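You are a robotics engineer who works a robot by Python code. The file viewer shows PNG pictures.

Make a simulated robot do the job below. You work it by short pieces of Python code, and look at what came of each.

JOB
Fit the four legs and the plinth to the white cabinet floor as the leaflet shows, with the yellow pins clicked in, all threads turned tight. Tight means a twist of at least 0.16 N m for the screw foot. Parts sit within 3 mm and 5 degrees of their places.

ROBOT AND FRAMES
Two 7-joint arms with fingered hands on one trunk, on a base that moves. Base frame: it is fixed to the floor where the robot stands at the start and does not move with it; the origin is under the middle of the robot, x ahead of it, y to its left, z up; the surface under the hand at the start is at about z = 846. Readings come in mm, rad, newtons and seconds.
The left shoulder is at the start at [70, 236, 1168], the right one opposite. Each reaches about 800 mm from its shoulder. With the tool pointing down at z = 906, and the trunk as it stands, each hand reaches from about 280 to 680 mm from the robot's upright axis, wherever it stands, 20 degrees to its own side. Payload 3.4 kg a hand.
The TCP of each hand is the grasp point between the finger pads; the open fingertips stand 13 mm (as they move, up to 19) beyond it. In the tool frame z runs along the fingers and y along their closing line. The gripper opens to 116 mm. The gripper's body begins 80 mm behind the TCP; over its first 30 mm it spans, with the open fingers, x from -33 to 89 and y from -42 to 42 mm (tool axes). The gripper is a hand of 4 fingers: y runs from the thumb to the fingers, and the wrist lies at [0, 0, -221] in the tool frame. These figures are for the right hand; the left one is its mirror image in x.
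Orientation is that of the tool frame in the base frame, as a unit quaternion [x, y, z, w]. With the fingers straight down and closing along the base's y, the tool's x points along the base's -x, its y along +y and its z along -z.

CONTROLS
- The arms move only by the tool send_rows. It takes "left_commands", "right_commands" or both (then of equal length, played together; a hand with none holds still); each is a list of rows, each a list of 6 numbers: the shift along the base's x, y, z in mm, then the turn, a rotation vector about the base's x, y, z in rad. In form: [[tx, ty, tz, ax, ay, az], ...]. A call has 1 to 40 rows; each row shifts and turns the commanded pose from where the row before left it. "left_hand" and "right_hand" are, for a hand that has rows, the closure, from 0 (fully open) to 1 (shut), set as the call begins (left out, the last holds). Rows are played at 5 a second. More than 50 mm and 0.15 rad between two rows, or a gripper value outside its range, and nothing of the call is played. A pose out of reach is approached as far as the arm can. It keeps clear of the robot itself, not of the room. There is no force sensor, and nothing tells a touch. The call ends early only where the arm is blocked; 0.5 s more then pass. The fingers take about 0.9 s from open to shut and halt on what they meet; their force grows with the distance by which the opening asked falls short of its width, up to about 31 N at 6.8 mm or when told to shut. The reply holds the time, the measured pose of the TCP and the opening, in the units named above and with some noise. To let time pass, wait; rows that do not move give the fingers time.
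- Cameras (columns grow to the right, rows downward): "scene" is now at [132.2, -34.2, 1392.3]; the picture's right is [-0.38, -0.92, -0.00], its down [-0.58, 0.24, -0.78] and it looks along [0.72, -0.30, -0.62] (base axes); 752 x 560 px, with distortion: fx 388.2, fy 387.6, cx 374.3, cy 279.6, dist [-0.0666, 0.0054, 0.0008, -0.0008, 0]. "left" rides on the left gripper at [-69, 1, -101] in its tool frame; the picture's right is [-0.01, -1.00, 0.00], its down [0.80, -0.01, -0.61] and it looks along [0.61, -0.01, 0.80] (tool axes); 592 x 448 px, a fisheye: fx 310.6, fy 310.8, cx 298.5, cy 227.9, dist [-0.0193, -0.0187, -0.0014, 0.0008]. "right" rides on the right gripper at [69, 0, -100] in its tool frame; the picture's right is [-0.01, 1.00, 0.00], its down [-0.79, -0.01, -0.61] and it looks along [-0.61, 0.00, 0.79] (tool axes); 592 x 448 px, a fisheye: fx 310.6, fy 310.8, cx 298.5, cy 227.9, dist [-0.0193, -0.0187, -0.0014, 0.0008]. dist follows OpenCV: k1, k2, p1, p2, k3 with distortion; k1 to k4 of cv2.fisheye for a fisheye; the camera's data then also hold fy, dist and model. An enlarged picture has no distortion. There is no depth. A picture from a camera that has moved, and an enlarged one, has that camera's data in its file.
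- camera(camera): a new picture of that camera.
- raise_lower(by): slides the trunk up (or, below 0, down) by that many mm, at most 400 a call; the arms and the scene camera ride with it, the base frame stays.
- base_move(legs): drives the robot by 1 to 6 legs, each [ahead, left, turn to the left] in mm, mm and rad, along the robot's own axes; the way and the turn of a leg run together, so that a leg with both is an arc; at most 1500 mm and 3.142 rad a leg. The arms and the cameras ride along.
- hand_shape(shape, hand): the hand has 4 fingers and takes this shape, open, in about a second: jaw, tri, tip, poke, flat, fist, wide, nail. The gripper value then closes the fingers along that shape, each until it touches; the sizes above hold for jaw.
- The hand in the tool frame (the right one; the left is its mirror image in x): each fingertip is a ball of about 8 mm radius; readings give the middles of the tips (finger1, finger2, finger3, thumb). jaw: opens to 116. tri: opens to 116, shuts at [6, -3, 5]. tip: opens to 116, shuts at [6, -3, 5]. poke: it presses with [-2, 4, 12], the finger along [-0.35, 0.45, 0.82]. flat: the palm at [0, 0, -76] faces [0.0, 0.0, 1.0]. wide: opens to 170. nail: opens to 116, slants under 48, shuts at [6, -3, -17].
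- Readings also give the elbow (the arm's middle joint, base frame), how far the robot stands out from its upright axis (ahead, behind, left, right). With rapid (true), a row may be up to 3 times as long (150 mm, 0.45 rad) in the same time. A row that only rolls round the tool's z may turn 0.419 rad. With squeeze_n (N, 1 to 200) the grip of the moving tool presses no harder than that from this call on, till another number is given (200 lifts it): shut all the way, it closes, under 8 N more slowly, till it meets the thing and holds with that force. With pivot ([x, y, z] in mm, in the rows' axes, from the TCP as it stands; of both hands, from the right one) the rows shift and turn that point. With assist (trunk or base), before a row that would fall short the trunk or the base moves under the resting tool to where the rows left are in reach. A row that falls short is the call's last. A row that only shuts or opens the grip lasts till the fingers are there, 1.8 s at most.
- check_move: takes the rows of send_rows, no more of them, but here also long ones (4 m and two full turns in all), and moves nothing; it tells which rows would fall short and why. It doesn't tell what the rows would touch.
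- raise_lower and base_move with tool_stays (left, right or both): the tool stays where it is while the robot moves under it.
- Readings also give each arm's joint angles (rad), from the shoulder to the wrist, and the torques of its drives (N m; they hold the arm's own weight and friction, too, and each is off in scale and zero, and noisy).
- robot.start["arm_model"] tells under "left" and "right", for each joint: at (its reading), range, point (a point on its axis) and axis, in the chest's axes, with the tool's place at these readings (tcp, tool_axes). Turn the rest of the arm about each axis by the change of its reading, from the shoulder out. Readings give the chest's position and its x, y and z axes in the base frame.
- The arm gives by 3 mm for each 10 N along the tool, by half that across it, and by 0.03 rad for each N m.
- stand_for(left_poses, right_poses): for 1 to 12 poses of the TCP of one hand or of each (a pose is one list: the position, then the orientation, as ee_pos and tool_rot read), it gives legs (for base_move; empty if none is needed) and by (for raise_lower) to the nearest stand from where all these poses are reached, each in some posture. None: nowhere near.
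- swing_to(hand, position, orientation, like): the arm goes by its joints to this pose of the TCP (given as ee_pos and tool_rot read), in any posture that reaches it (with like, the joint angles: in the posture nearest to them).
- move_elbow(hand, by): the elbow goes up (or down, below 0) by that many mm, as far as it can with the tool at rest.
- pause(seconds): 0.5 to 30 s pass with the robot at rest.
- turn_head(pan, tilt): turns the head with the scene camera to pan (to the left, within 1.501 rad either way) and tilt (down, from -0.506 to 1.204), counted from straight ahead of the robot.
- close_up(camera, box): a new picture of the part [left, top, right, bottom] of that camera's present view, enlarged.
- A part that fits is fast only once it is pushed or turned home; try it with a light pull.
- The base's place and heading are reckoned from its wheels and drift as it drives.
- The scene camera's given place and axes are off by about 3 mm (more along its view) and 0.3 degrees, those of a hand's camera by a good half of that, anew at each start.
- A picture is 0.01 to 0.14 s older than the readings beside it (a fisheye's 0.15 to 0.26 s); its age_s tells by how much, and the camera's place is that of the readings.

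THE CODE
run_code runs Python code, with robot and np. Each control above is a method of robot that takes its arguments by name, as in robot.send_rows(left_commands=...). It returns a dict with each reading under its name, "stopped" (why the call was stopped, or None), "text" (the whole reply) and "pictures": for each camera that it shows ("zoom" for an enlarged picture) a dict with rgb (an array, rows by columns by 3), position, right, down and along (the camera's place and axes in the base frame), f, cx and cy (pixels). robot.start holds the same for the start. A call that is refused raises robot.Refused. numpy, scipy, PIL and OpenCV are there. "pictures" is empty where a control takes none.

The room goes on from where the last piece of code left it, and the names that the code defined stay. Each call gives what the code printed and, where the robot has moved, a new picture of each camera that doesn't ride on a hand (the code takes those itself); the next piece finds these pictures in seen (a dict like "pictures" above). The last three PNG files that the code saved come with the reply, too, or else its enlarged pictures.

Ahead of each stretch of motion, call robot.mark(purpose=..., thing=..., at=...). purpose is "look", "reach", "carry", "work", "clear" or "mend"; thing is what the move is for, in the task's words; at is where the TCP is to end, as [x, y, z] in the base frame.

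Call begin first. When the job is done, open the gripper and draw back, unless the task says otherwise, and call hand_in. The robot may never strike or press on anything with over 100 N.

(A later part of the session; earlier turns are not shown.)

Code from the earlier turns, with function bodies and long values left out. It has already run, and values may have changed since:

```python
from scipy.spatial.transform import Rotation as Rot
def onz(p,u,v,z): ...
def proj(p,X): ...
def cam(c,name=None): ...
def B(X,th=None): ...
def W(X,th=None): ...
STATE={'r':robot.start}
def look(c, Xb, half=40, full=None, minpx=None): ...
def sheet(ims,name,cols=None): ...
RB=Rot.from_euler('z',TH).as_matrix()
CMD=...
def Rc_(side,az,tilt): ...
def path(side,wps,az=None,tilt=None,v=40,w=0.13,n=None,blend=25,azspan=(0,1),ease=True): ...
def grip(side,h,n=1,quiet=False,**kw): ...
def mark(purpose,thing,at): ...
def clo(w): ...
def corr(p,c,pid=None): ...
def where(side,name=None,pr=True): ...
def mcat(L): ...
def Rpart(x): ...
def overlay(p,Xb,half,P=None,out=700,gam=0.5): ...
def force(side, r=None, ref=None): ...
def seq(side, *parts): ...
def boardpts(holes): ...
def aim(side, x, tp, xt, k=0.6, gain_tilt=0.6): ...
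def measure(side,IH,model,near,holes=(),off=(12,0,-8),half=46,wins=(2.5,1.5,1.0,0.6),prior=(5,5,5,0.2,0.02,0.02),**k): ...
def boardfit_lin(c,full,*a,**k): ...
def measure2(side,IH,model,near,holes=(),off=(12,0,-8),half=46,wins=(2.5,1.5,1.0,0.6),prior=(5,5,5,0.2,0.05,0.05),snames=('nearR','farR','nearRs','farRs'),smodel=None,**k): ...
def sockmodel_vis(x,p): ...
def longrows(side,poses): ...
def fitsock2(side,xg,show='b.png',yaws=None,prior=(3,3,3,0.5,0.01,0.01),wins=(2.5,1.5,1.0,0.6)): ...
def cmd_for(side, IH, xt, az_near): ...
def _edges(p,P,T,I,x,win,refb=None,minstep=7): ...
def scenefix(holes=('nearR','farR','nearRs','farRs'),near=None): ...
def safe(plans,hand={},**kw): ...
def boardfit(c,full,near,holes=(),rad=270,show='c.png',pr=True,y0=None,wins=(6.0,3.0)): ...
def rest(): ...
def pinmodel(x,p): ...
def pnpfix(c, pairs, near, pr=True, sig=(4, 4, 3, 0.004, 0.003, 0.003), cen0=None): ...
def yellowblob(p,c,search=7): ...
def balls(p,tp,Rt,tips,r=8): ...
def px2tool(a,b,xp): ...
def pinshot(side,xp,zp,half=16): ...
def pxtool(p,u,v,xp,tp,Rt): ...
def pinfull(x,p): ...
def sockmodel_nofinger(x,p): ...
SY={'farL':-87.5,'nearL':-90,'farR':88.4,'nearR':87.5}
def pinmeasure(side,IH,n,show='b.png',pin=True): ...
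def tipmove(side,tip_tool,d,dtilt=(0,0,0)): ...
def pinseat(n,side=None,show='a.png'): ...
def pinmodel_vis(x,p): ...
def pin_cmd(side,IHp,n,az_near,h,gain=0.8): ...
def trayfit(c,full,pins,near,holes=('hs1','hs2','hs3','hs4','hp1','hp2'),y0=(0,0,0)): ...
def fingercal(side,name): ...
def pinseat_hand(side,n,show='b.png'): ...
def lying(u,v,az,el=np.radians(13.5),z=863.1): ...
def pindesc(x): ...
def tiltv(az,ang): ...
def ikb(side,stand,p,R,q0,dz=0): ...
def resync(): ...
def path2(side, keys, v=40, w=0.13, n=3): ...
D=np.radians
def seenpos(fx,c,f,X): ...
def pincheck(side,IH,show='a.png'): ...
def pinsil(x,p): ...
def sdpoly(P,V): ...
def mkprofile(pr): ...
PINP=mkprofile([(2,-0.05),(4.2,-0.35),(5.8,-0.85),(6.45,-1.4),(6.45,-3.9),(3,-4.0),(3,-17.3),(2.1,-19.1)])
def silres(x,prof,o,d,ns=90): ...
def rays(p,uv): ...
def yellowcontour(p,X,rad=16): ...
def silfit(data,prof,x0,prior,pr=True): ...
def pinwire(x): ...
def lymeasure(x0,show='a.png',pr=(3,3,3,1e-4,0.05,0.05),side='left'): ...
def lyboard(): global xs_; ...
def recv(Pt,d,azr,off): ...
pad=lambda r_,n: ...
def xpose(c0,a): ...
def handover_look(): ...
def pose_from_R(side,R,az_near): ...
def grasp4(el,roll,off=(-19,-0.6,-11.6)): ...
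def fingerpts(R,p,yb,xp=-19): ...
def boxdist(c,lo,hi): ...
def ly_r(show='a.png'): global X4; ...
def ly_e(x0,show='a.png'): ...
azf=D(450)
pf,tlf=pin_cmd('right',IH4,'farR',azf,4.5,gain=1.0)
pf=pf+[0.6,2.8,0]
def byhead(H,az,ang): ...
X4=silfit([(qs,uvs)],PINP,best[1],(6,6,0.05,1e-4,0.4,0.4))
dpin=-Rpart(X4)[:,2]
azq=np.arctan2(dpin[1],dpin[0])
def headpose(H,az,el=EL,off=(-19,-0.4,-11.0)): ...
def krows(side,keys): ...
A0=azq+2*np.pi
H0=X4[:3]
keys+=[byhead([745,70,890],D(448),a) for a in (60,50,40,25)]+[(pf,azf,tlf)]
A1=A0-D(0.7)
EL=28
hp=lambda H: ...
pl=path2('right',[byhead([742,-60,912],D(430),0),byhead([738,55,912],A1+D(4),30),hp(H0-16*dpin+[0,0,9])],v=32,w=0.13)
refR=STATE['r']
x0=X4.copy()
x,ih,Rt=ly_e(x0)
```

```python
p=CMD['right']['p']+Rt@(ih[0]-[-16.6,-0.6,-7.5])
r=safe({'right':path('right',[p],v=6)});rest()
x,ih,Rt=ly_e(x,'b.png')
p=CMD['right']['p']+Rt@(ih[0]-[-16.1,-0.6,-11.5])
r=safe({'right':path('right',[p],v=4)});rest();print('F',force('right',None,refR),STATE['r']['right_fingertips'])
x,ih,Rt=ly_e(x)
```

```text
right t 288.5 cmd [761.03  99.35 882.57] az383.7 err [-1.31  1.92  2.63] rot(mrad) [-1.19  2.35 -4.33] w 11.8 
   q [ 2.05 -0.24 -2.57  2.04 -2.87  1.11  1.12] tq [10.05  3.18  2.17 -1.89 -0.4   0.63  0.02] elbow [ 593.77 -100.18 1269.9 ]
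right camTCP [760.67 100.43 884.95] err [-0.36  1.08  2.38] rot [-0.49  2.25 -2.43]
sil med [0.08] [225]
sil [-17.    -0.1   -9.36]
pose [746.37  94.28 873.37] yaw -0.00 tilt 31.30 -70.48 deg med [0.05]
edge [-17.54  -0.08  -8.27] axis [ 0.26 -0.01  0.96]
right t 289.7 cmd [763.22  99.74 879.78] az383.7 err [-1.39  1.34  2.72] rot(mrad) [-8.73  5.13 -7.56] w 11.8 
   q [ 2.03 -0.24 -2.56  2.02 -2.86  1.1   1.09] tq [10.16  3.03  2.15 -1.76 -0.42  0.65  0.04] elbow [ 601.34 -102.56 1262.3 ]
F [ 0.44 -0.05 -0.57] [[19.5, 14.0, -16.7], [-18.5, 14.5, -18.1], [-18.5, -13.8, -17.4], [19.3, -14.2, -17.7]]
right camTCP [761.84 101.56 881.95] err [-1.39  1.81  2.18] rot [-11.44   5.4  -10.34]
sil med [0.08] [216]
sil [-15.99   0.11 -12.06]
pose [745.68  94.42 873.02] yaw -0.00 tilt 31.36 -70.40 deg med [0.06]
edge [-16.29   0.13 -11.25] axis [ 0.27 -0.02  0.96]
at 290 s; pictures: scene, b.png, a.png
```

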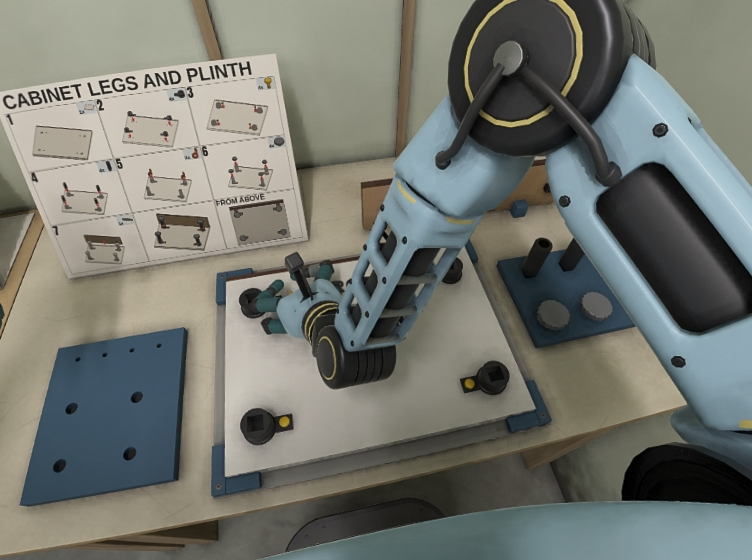

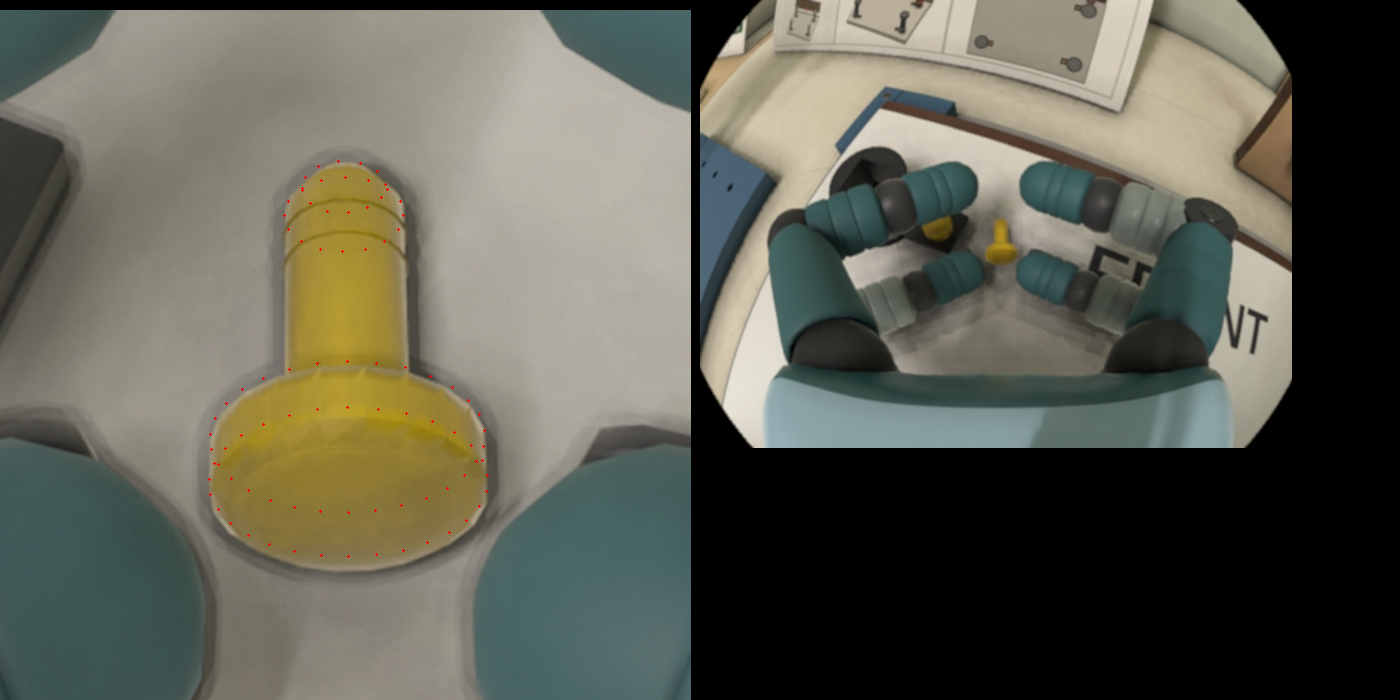

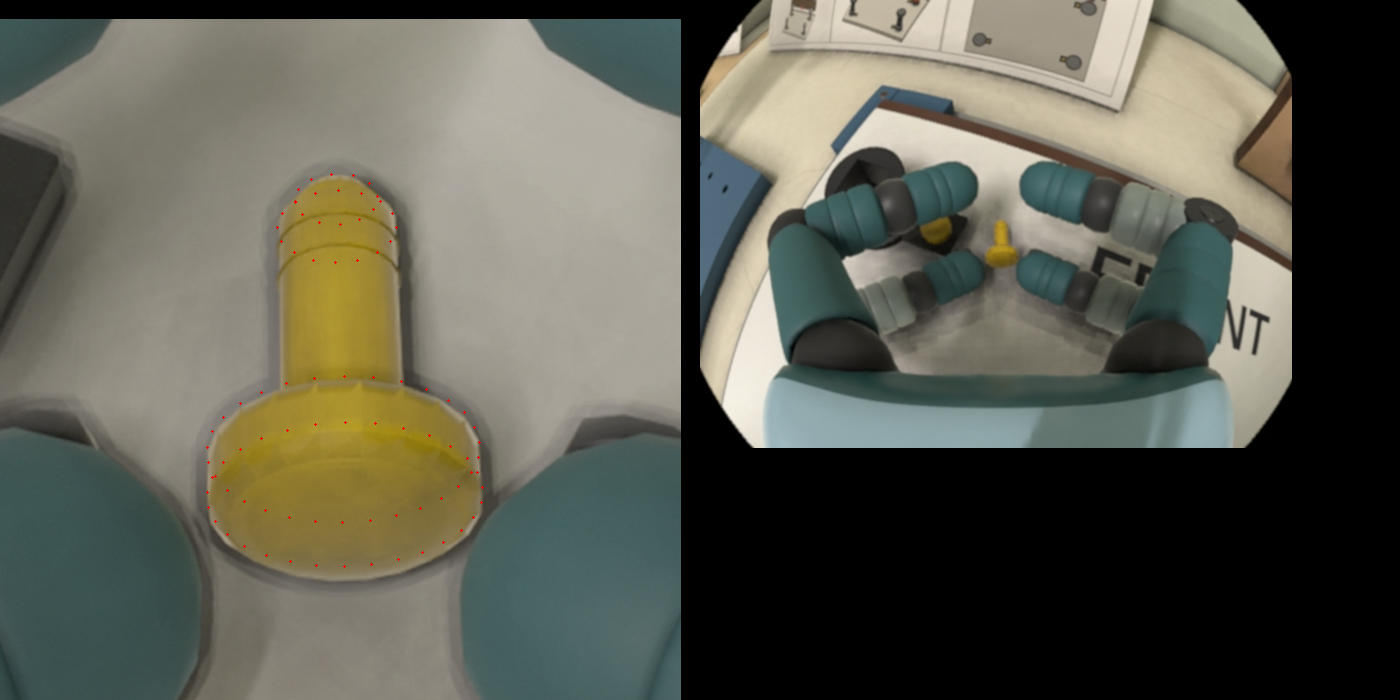

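```python
r=grip('right',clo(2.7),4,squeeze_n=3,quiet=True);print(STATE['r']['right_fingertips'])
p=CMD['right']['p']
r=safe({'right':path('right',[p+[0,0,14],p+[-2,-2,30]],v=4.5,blend=8)});rest();print(STATE['r']['right_fingertips'])
x0=x.copy();x0[:3]+=[-1,-2,27]
x,ih,Rt=ly_e(x0)
```

```text
[[19.0, 8.7, -17.4], [-19.2, 9.0, -17.1], [-19.4, -10.2, -17.1], [19.1, -9.0, -16.7]]
right t 294.4 cmd [761.22  97.74 909.78] az383.7 err [-2.25 -0.37 -1.28] rot(mrad) [-3.69  8.04 -1.76] w 3.2 
   q [ 2.09 -0.13 -2.5   2.1  -2.85  1.1   1.01] tq [10.41  3.23  2.79 -1.59 -0.44  0.58  0.01] elbow [ 595.25 -133.17 1283.  ]
[[19.0, 8.7, -17.4], [-19.0, 9.4, -16.4], [-19.4, -10.2, -17.1], [19.1, -9.0, -16.7]]
right camTCP [759.95  98.5  909.21] err [-1.27  0.76 -0.57] rot [-2.48  4.1  -1.78]
sil med [0.06] [156]
sil [-15.91  -1.03 -10.53]
pose [744.19  92.76 900.58] yaw -0.00 tilt 29.90 -70.55 deg med [0.05]
edge [-15.52  -1.07 -10.66] axis [0.26 0.01 0.97]
at 295 s; pictures: scene, a.png
```

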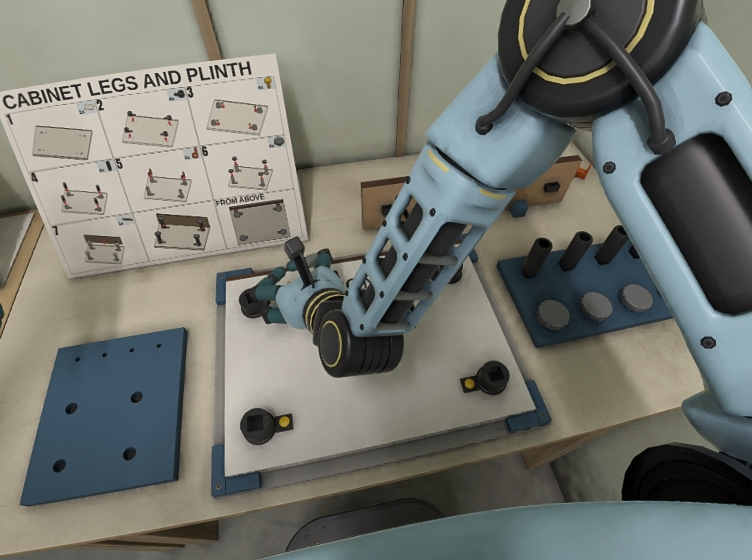

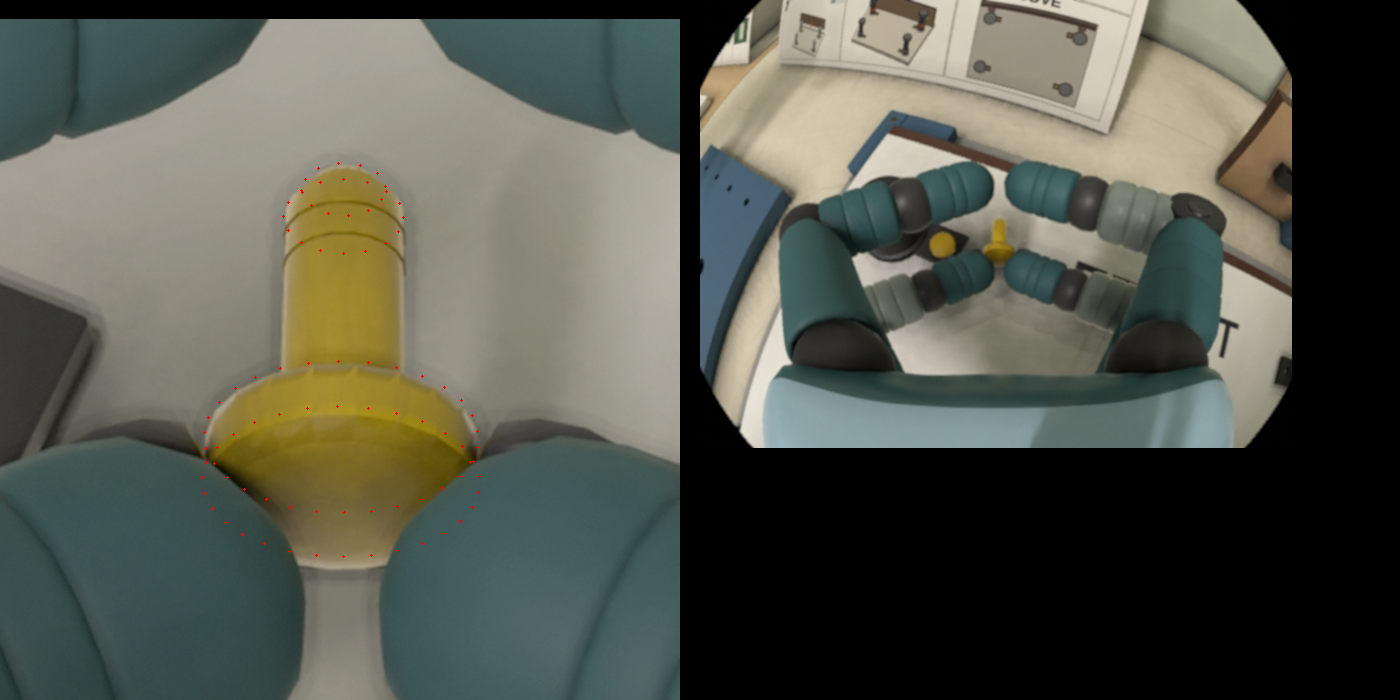

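```python
a=ih[1][:,2];Rq=Rot.align_vectors([a],[[0,0,-1.]])[0].as_matrix()@np.diag([1,-1,-1.]);IH4=(ih[0],Rq)
pf,tlf=pin_cmd('right',IH4,'farR',azf,5,gain=0.8);pf=pf+[1.5,1.0,0];print(pf,tlf)
pl=path2('right',[byhead([737,72,903],A1+D(1),44),byhead([735,-15,905],D(412),8),(pf+[0,5,8],azf-0.04,tlf*0.95),(pf,azf,tlf)],v=15,w=0.07)
print(len(pl[0]))
mark('carry','yellow pin',pf)
r=safe({'right':pl});rest();print(STATE['r']['right_fingertips'])
SY['farR']=88.2
dh,db,IHp=pinmeasure('right',IH4,'farR')
```

```text
[ 748.53 -107.97  878.36] [-0.21  0.01  0.  ]
33
right t 302.0 cmd [ 748.53 -107.97  878.36] az450.0 err [-0.58 -0.16  1.54] rot(mrad) [-3.93 -1.57  0.37] w 3.0 
   q [ 1.92  0.47 -2.22  1.73 -1.4   1.25 -2.02] tq [11.98 -0.26  4.9  -1.55 -0.19  0.05  0.05] elbow [ 596.52 -285.56 1239.4 ]
[[19.0, 8.7, -17.4], [-18.0, 9.4, -18.2], [-18.8, -9.4, -18.1], [19.1, -9.0, -16.7]]
right camTCP [ 747.32 -107.12  879.85] err [-1.21  0.85  1.49] rot [-4.24 -0.52 -0.48]
socket seen off [-0.86  0.94 -0.6 ] yaw 87.5
pose [ 746.35 -120.08  893.52] yaw 89.97 tilt 2.87 -0.17 deg med [nan]
in hand [-15.52  -1.07 -10.66] tip in tool [-10.61  -0.85   7.8 ] 
 tip - tab hole [-0.12  0.92  7.44]  tip - board hole [ 1.15  0.89 11.25]
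at 303 s; pictures: scene, b.png
```

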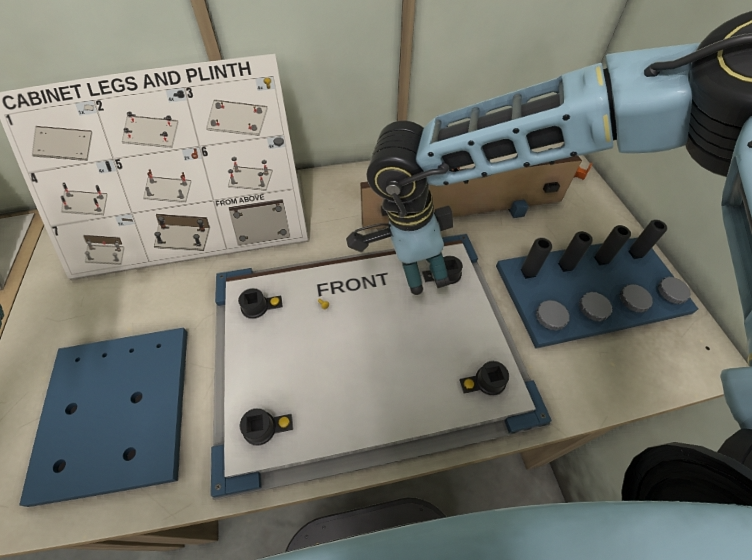

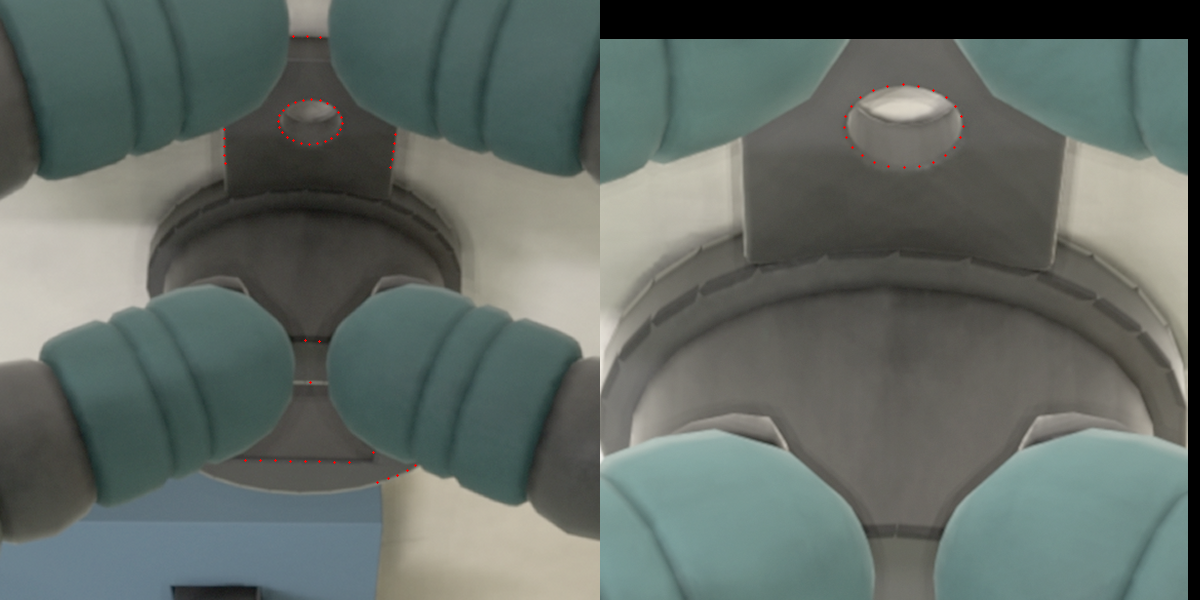

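```python
def findpin(px,py):
    Sf,fx=scenefix();X=B(onz(fx(Sf),px,py,868))
    qs=fx(look('scene',X,30,Sf));uvs=yellowcontour(qs,X,12);uv0=proj(qs,W(X))[0];sc=qs['f']/((W(X)-qs['position'])@qs['along']);uvs=uvs[np.linalg.norm(uvs-uv0,axis=1)<15*sc]
    X=B(onz(qs,*uvs.mean(0),869));cand=[]
    for a0 in range(-165,181,15):
        x0=lying(X[0]-7*np.cos(D(a0)),X[1]-7*np.sin(D(a0)),D(a0),z=870.9);cand.append((np.abs(silres(x0,PINP,B(qs['position']),rays(qs,uvs))).mean(),x0))
    cand.sort(key=lambda a:a[0]);x=silfit([(qs,uvs)],PINP,cand[0][1],(6,6,0.05,1e-4,0.4,0.4));pindesc(x)
    sheet([overlay(qs,X,25,pinwire(x),out=600,gam=0.7)],'a.png');return x
X4=findpin(324,303)
```

```text
scene board seen off by [-0.2  -0.84 -0.36] mrad [ 1.26 -0.48  1.5 ] n(u,v) 192 255 of 447 med mm 0.01 
sil med [0.09] [275]
head top [721.66  48.9  870.9 ] az 31.6 el 12.0 tip [737.59  58.68 866.95]
at 303 s; pictures: a.png
```

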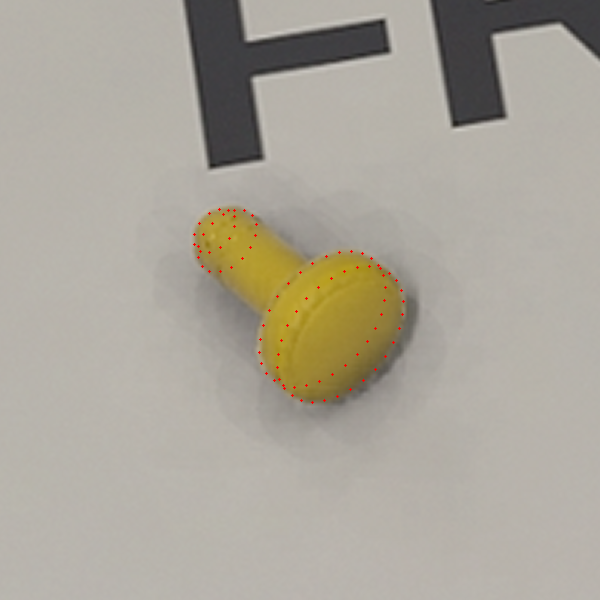

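```python
dpin=-Rpart(X4)[:,2];azq=np.arctan2(dpin[1],dpin[0]);A0=azq+2*np.pi;H0=X4[:3].copy();EL=22
def arcpts(H,a0,a1,Rr,n):
    a=np.linspace(a0,a1,n+1)[1:];return [(H+[Rr*(np.sin(t)-np.sin(a0)),Rr*(np.cos(a0)-np.cos(t)),0],t) for t in a]
arcP=arcpts(H0,A0,D(360+84),56,7);print(arcP[-1])
for am in (55,62,70,78):
  for tm in (42,52):
    keys=[byhead([735,-70,915],D(360+am+5),10),byhead([722,0,915],D(360+am),tm-10),byhead([718,10,912],D(360+am),tm),byhead([715,20,905],D(360+am-4),tm+12),byhead([712,30,895],D(360+45),66),headpose(H0-16*dpin+[0,0,9],A0,EL),headpose(H0,A0,EL)]
    keys+=[headpose(h,a,EL) for h,a in arcP]
    hE,aE=arcP[-1]
    keys+=[headpose(hE+[0,-3,30],aE,EL),byhead(hE+[0,-20,35],D(360+70),60),byhead(hE+[0,-40,35],D(360+65),45),byhead(hE+[0,-90,35],D(360+70),20),(pf,azf,tlf)]
    print(am,tm,robot.check_move(right_commands=krows('right',keys))['text'].split('\n')[0][:200])
```

```text
(array([748.06,  90.77, 870.9 ]), np.float64(7.749261878854823))
55 42 right hand would fall short: row 6, 7 (row 6: the arm would meet the robot's body; short by 5.0 mm and 0.087 rad; another posture of the arm reaches the last pose; with assist the robot looks for a pl
55 52 right hand would fall short: row 6, 7 (row 6: the arm would meet the robot's body; short by 5.0 mm and 0.087 rad; another posture of the arm reaches the last pose; with assist the robot looks for a pl
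62 42 right hand would fall short: row 6, 7 (row 6: the arm would meet the robot's body; short by 5.0 mm and 0.087 rad; another posture of the arm reaches the last pose; with assist the robot looks for a pl
62 52 right hand would fall short: row 6, 7 (row 6: the arm would meet the robot's body; short by 5.0 mm and 0.087 rad; another posture of the arm reaches the last pose; with assist the robot looks for a pl
70 42 right hand would fall short: row 6, 7 (row 6: the arm would meet the robot's body; short by 5.0 mm and 0.087 rad; another posture of the arm reaches the last pose; with assist the robot looks for a pl
70 52 every row is in reach
78 42 every row is in reach
78 52 every row is in reach
at 303 s; pictures: scene
```

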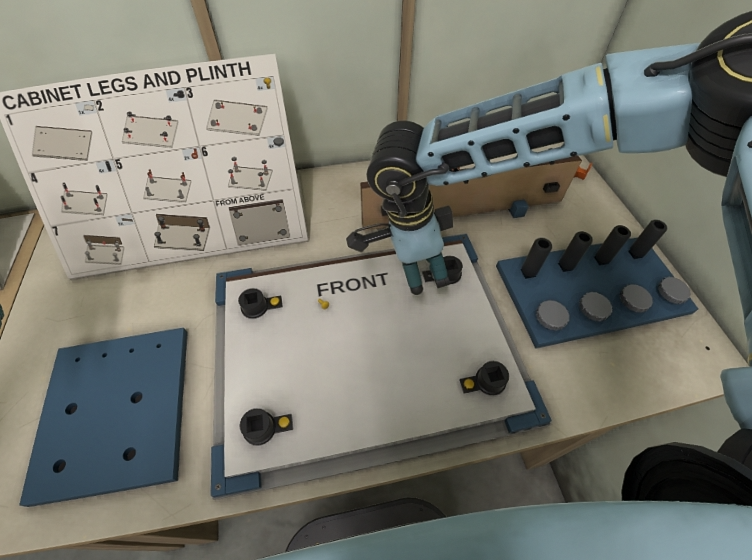

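```python
keys=[byhead([738,-85,918],D(360+85),6),byhead([722,-5,918],D(360+79),45),byhead([714,18,905],D(360+68),64),headpose(H0-16*dpin+[0,0,9],A0,EL)]
pl=path2('right',keys,v=30,w=0.13);print(len(pl[0]))
keep=CMD['right'];CMD['right']=pl[1];more=krows('right',[headpose(H0,A0,EL)]+[headpose(h,a,EL) for h,a in arcP]);CMD['right']=keep
t=robot.check_move(right_commands=(pl[0]+more)[:40])['text'];print(t[:200])
if t.startswith('every'):
    mark('mend','dropped yellow pin',headpose(H0,A0,EL)[0])
    r=safe({'right':pl},{'right':clo(12)});rest();refR=STATE['r']
    x0=X4.copy();x0[:3]+=[1,1,2.5]
    x,ih,Rt=ly_e(x0)
```

```text
21
every row is in reach
right fingertips at the last pose, as now bent (base frame): [[669.0, -367.0, 909.0], [659.0, -379.0, 874.0], [645.0, -366.0, 874.0], [656.0, -355.0, 909.0]]
right t 307.1 cmd [723.29  49.43 896.72] az391.6 err [-1.06 -0.39  1.08] rot(mrad) [-5.61 -4.78 -0.82] w 12.3 
   q [ 1.64  0.5  -2.36  2.28 -0.29 -1.2  -2.64] tq [ 9.22  0.05  4.63  0.92 -0.67 -0.42  0.  ] elbow [ 602.05 -295.14 1158.4 ]
right camTCP [723.28  50.73 896.76] err [-0.01  1.3   0.04] rot [-6.68 -3.04 -1.82]
sil med [0.05] [243]
sil [-21.96  -0.6    9.2 ]
pose [724.52  52.   871.22] yaw 0.00 tilt 39.53 -65.93 deg med [0.04]
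edge [-23.02  -0.63  11.18] axis [0.16 0.01 0.99]
at 308 s; pictures: scene, a.png
```

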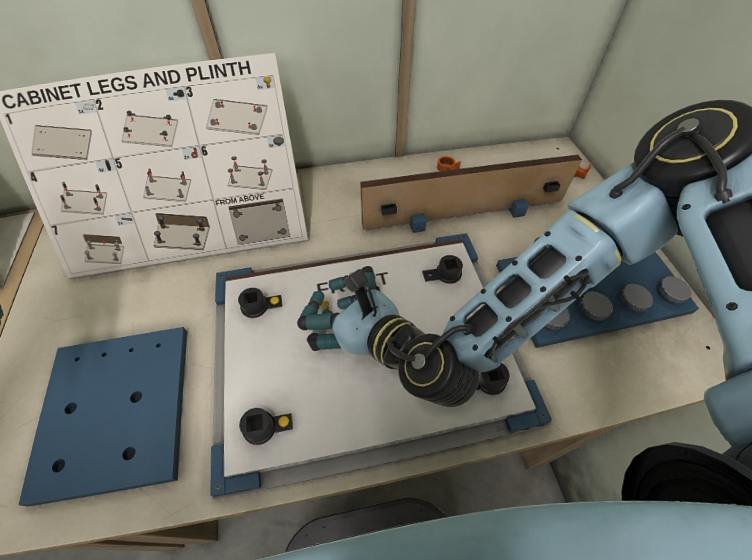

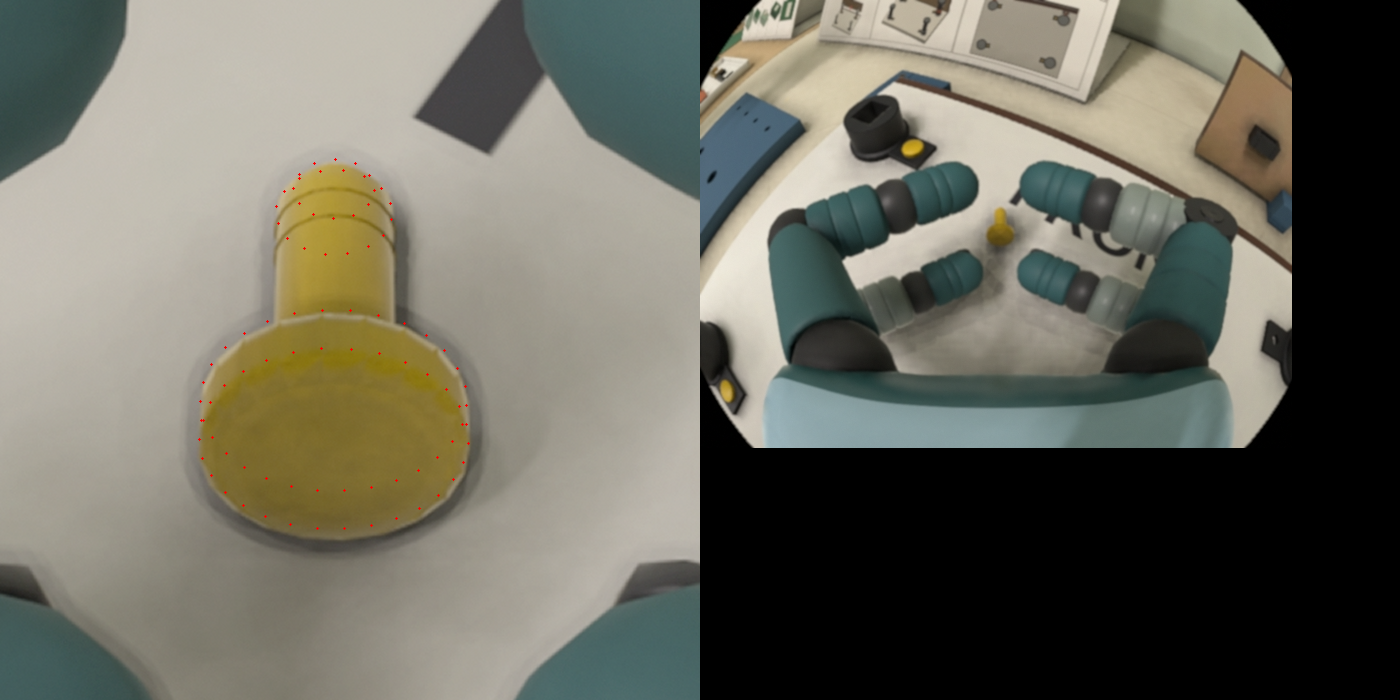

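```python
p=CMD['right']['p']+Rt@(ih[0]-[-16.9,-0.6,-10.3])
r=safe({'right':path('right',[p],v=6)});rest();print('F',force('right',None,refR),STATE['r']['right_fingertips'])
x,ih,Rt=ly_e(x)
```

```text
right t 309.3 cmd [738.35  58.56 882.98] az391.6 err [-1.2   0.91  1.32] rot(mrad) [-4.23 -3.86  0.29] w 12.3 
   q [ 1.6   0.46 -2.34  2.19 -0.29 -1.16 -2.62] tq [ 9.45  0.86  4.39  0.9  -0.8  -0.35  0.04] elbow [ 606.66 -285.2  1150.6 ]
F [-1.01 -0.04  0.25] [[19.2, 14.1, -16.4], [-18.6, 13.4, -19.1], [-19.1, -14.2, -16.8], [19.3, -13.6, -16.9]]
right camTCP [736.79  58.61 883.47] err [-1.56  0.05  0.49] rot [-4.73 -1.87  1.66]
sil med [0.07] [210]
sil [-16.34  -0.08 -12.79]
pose [722.23  49.61 872.06] yaw 0.00 tilt 39.72 -65.92 deg med [0.03]
edge [-17.    -0.04 -11.59] axis [0.16 0.01 0.99]
at 310 s; pictures: scene, a.png
```

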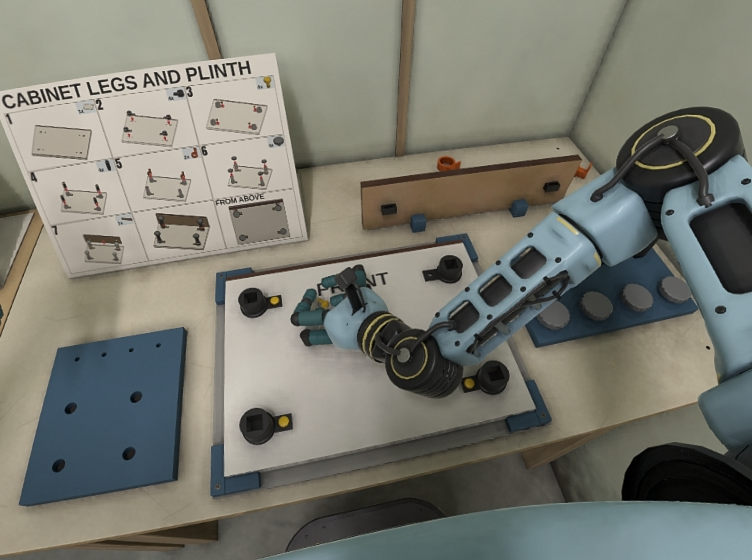

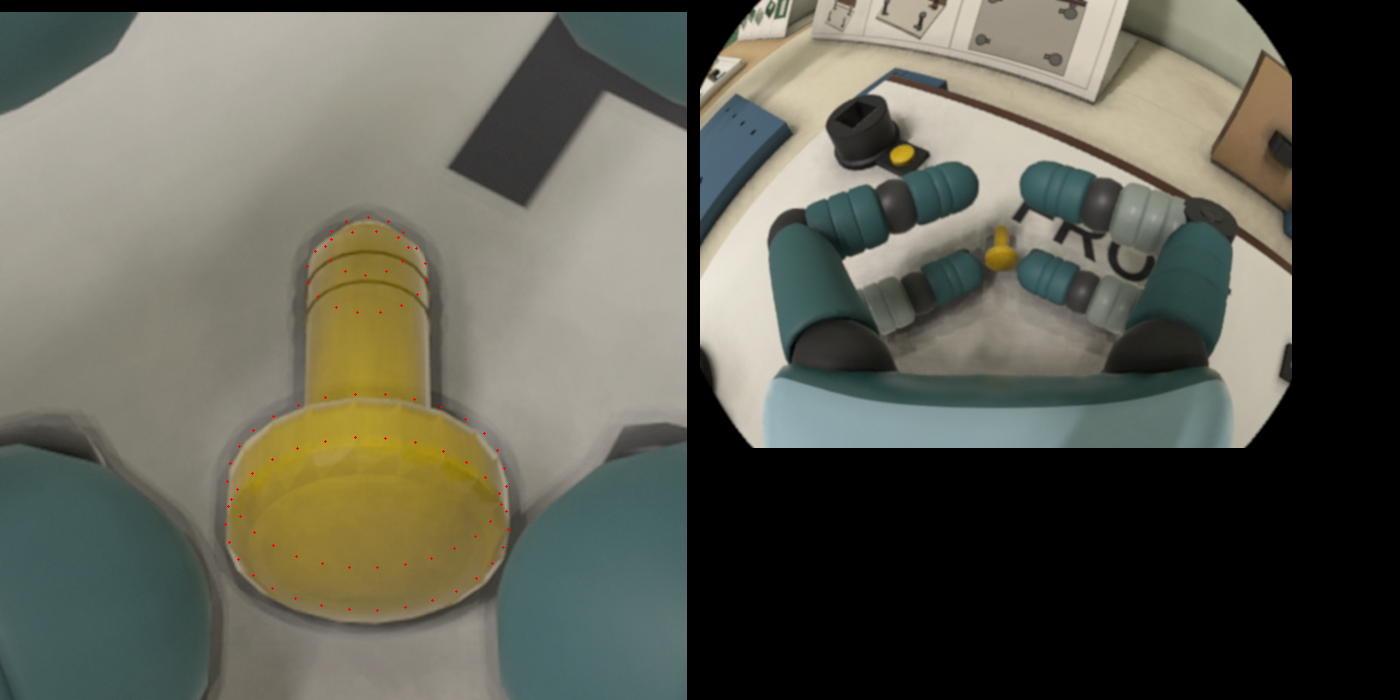

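```python
r=grip('right',clo(3.2),3,squeeze_n=3,quiet=True)
c=CMD['right'];Hc=c['p']+Rc_('right',c['az'],c['tilt'])@[-19,-0.4,-11];print(Hc,H0)
arcC=arcpts(Hc,A0,D(360+84),56,8)
r=safe({'right':path2('right',[headpose(h,a,EL) for h,a in arcC[:4]],v=5,w=0.06)});rest();print('F',force('right',None,refR),STATE['r']['right_fingertips'])
def ly_in(off,ax,show='a.png'):
    f,tp,Rt=where('right',pr=False);return ly_e(xpose(tp+Rt@np.array(off,float),-Rt@np.array(ax,float)/np.linalg.norm(ax)),show)
x,ih,Rt=ly_in([-16.5,-0.6,-10.5],[0.16,0,0.99])
```

```text
[723.39  49.84 869.49] [721.66  48.9  870.9 ]
right t 313.6 cmd [751.03  82.13 882.98] az417.8 err [-0.34  0.14  0.32] rot(mrad) [-1.5   0.15 -0.94] w 2.7 
   q [ 1.59  0.63 -2.29  2.   -0.76 -0.47 -2.47] tq [10.99  0.71  5.42  0.62 -0.4  -0.45  0.04] elbow [ 587.17 -326.11 1156.2 ]
F [-3.24 -2.4   1.72] [[19.2, 9.7, -16.4], [-19.0, 10.1, -17.0], [-19.4, -10.6, -16.6], [19.0, -10.2, -17.1]]
right camTCP [750.35  82.63 884.55] err [-0.68  0.5   1.57] rot [-1.97 -1.53  0.53]
sil med [0.08] [159]
sil [-15.31  -0.58 -10.61]
pose [741.97  70.62 873.36] yaw 0.00 tilt 64.13 -42.85 deg med [0.04]
edge [-15.86  -0.72  -9.36] axis [0.16 0.03 0.99]
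at 314 s; pictures: scene, a.png
```

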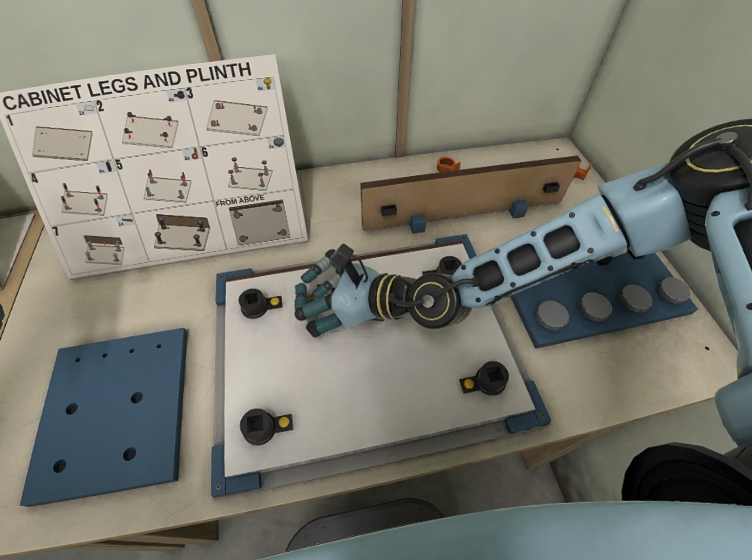

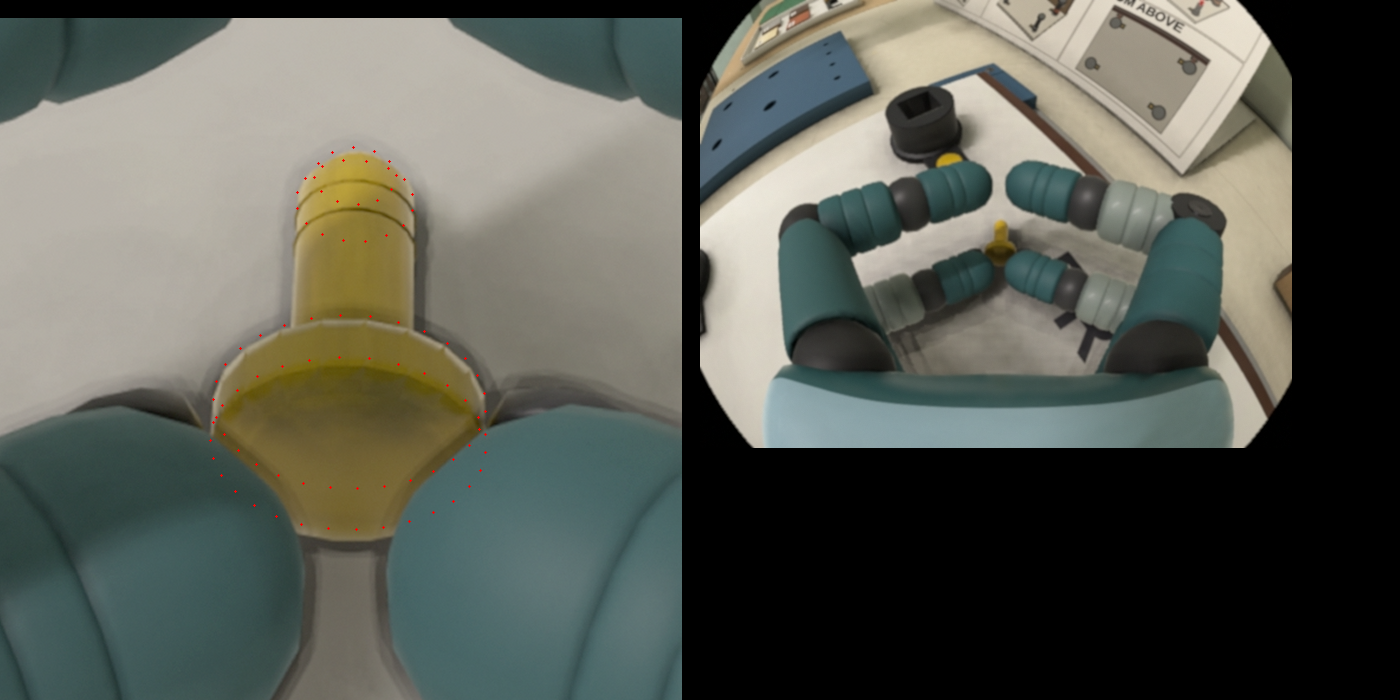

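```python
r=safe({'right':path2('right',[headpose(h+[-0.3*k,0,0.15*k],a,EL) for k,(h,a) in enumerate(arcC[4:],1)],v=5,w=0.06)});rest();print('F',force('right',None,refR),STATE['r']['right_fingertips'])
x,ih,Rt=ly_in([-16.0,-0.6,-9.6],[0.16,0.03,0.99])
f=cam('right');q=corr(look('right',x[:3]+[0,18,-3],28,f),'right');sheet([overlay(q,x[:3]+[0,18,-3],28,None,out=700,gam=0.7)],'b.png')
```

```text
right t 316.6 cmd [750.79 108.88 883.58] az444.0 err [-0.71 -0.04  0.42] rot(mrad) [-0.37  0.29 -1.63] w 2.7 
   q [ 0.88  0.66 -1.32  1.66 -1.07  0.53 -2.76] tq [10.    0.64  5.75  2.39  0.38 -0.33 -0.03] elbow [ 536.2  -324.89 1026.7 ]
F [ 3.42  4.79 -7.32] [[19.2, 9.7, -16.4], [-19.0, 10.1, -17.0], [-19.4, -10.6, -16.6], [19.0, -10.2, -17.1]]
right camTCP [749.46 109.72 883.09] err [-1.33  0.84 -0.49] rot [-0.28  1.25 -1.31]
sil med [0.08] [159]
sil [-14.98  -1.04 -11.77]
pose [746.86  94.55 872.18] yaw -0.00 tilt 76.62 -9.45 deg med [0.03]
edge [-15.88  -0.96 -10.15] axis [0.16 0.02 0.99]
at 317 s; pictures: scene, a.png, b.png
```

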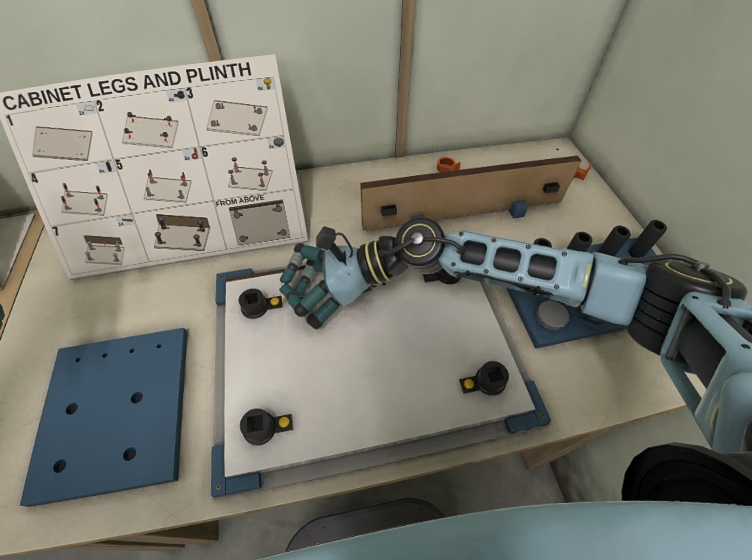

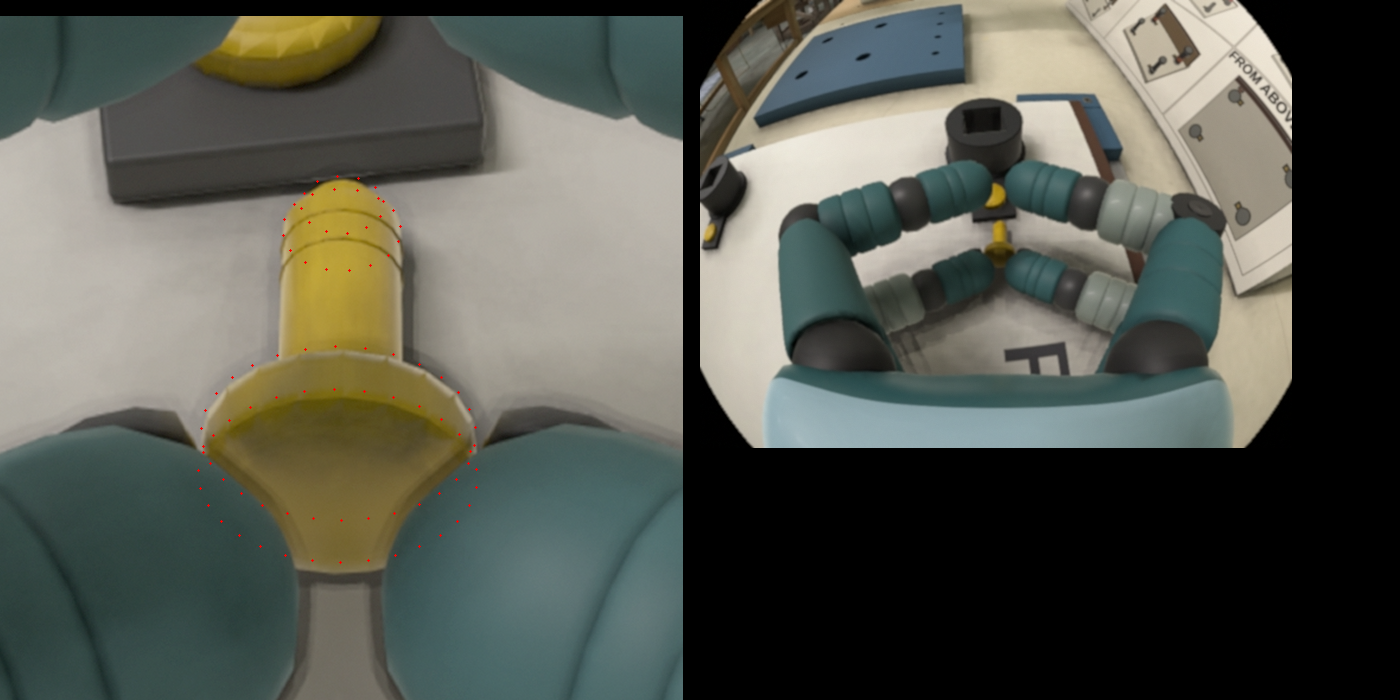

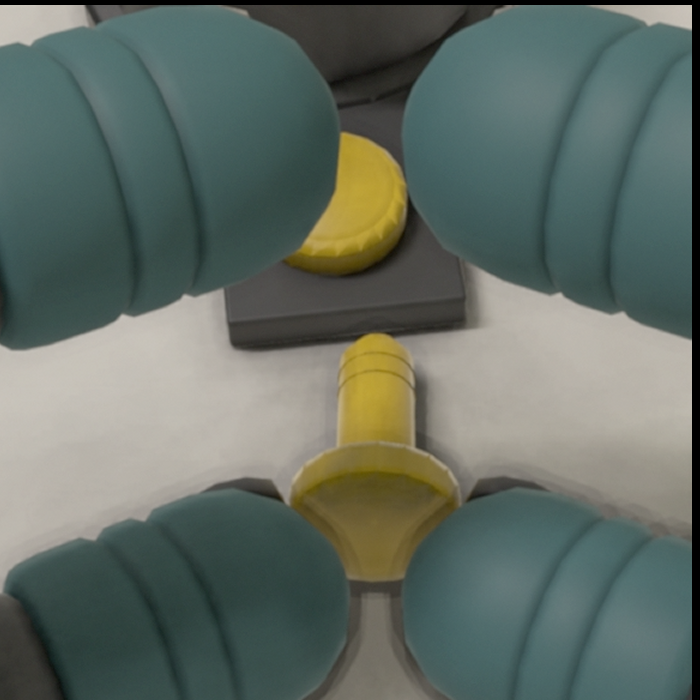

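```python
c=CMD['right'];Hc=c['p']+Rc_('right',c['az'],c['tilt'])@[-19,-0.4,-11]
AZ=D(449.5);H1=Hc+[0,2.6,0]
r=safe({'right':path2('right',[headpose(H1,AZ,EL)],v=2,w=0.04)});rest();refR=STATE['r']
x,ih,Rt=ly_in([-16.0,-0.6,-10],[0.16,0.0,0.99],'b.png')
```

```text
right t 318.3 cmd [749.13 111.62 883.58] az449.5 err [-0.35 -1.    1.82] rot(mrad) [ 0.12  2.   -5.74] w 2.7 
   q [ 0.88  0.61 -1.29  1.58 -1.02  0.67 -2.85] tq [11.41  0.93  5.48  2.95  0.34 -0.29  0.06] elbow [ 540.99 -318.4  1020.8 ]
right camTCP [748.58 112.3  883.91] err [-0.55  0.68  0.32] rot [-4.1   1.5  -4.18]
sil med [0.09] [159]
sil [-14.91  -0.93 -11.97]
pose [747.34  96.86 872.87] yaw 0.00 tilt 77.09 -3.33 deg med [0.04]
edge [-16.07  -1.02 -10.12] axis [0.16 0.03 0.99]
at 319 s; pictures: scene, b.png
```

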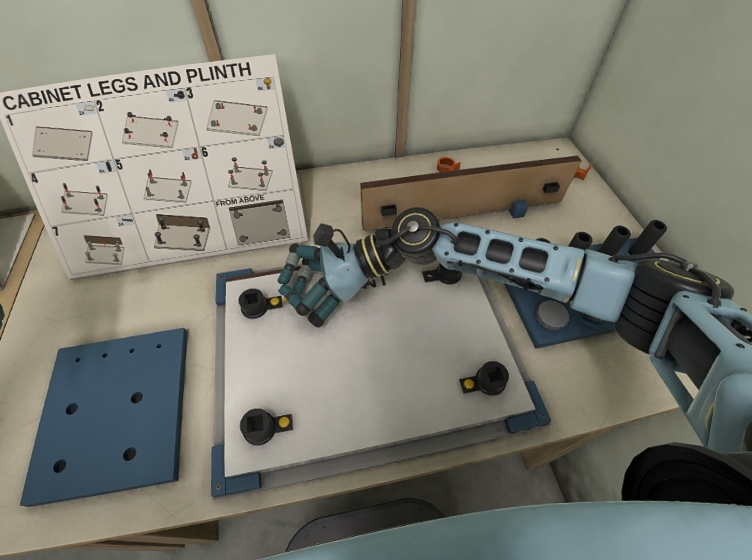

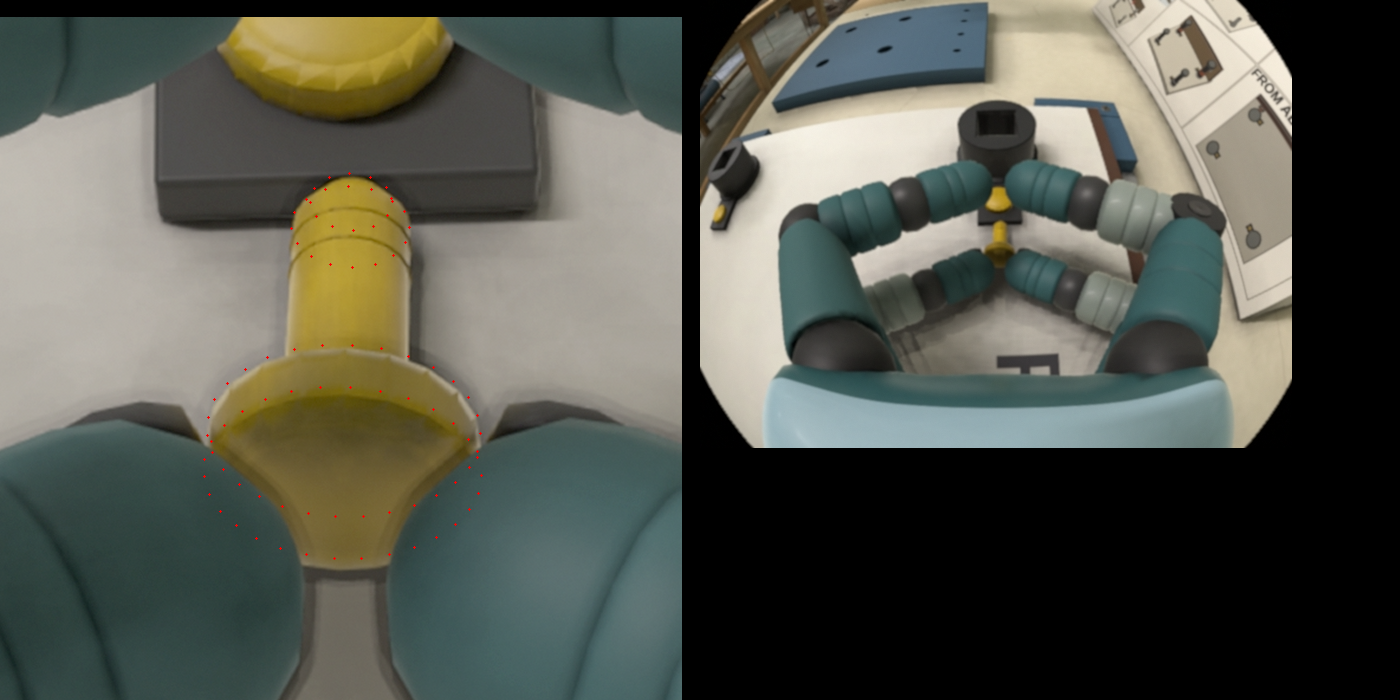

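```python
p=CMD['right']['p']+Rt@[0.5,-0.3,3.5]
pl=seq('right',([CMD['right']['p']],dict(n=2)),([p],dict(v=2)))
r=safe({'right':pl},{'right':clo(13)},squeeze_n=10);rest()
x,ih,Rt=ly_in([-16.3,-0.6,-13.3],[0.16,0.02,0.99])
```

```text
right t 320.3 cmd [748.87 115.05 882.72] az449.5 err [-1.71 -1.04  0.38] rot(mrad) [-2.86  2.27 -4.5 ] w 12.3 
   q [ 0.88  0.6  -1.29  1.57 -1.02  0.66 -2.84] tq [11.34  0.43  5.48  2.55  0.38 -0.3   0.06] elbow [ 543.93 -313.78 1022.3 ]
right camTCP [748.03 115.64 884.04] err [-0.85  0.59  1.32] rot [-3.15  1.9  -5.34]
sil med [0.08] [211]
sil [-15.84  -0.29 -14.71]
pose [747.37  97.23 873.37] yaw 0.00 tilt 77.29 -3.04 deg med [0.04]
edge [-16.84  -0.38 -13.02] axis [0.17 0.02 0.99]
at 321 s; pictures: scene, a.png
```

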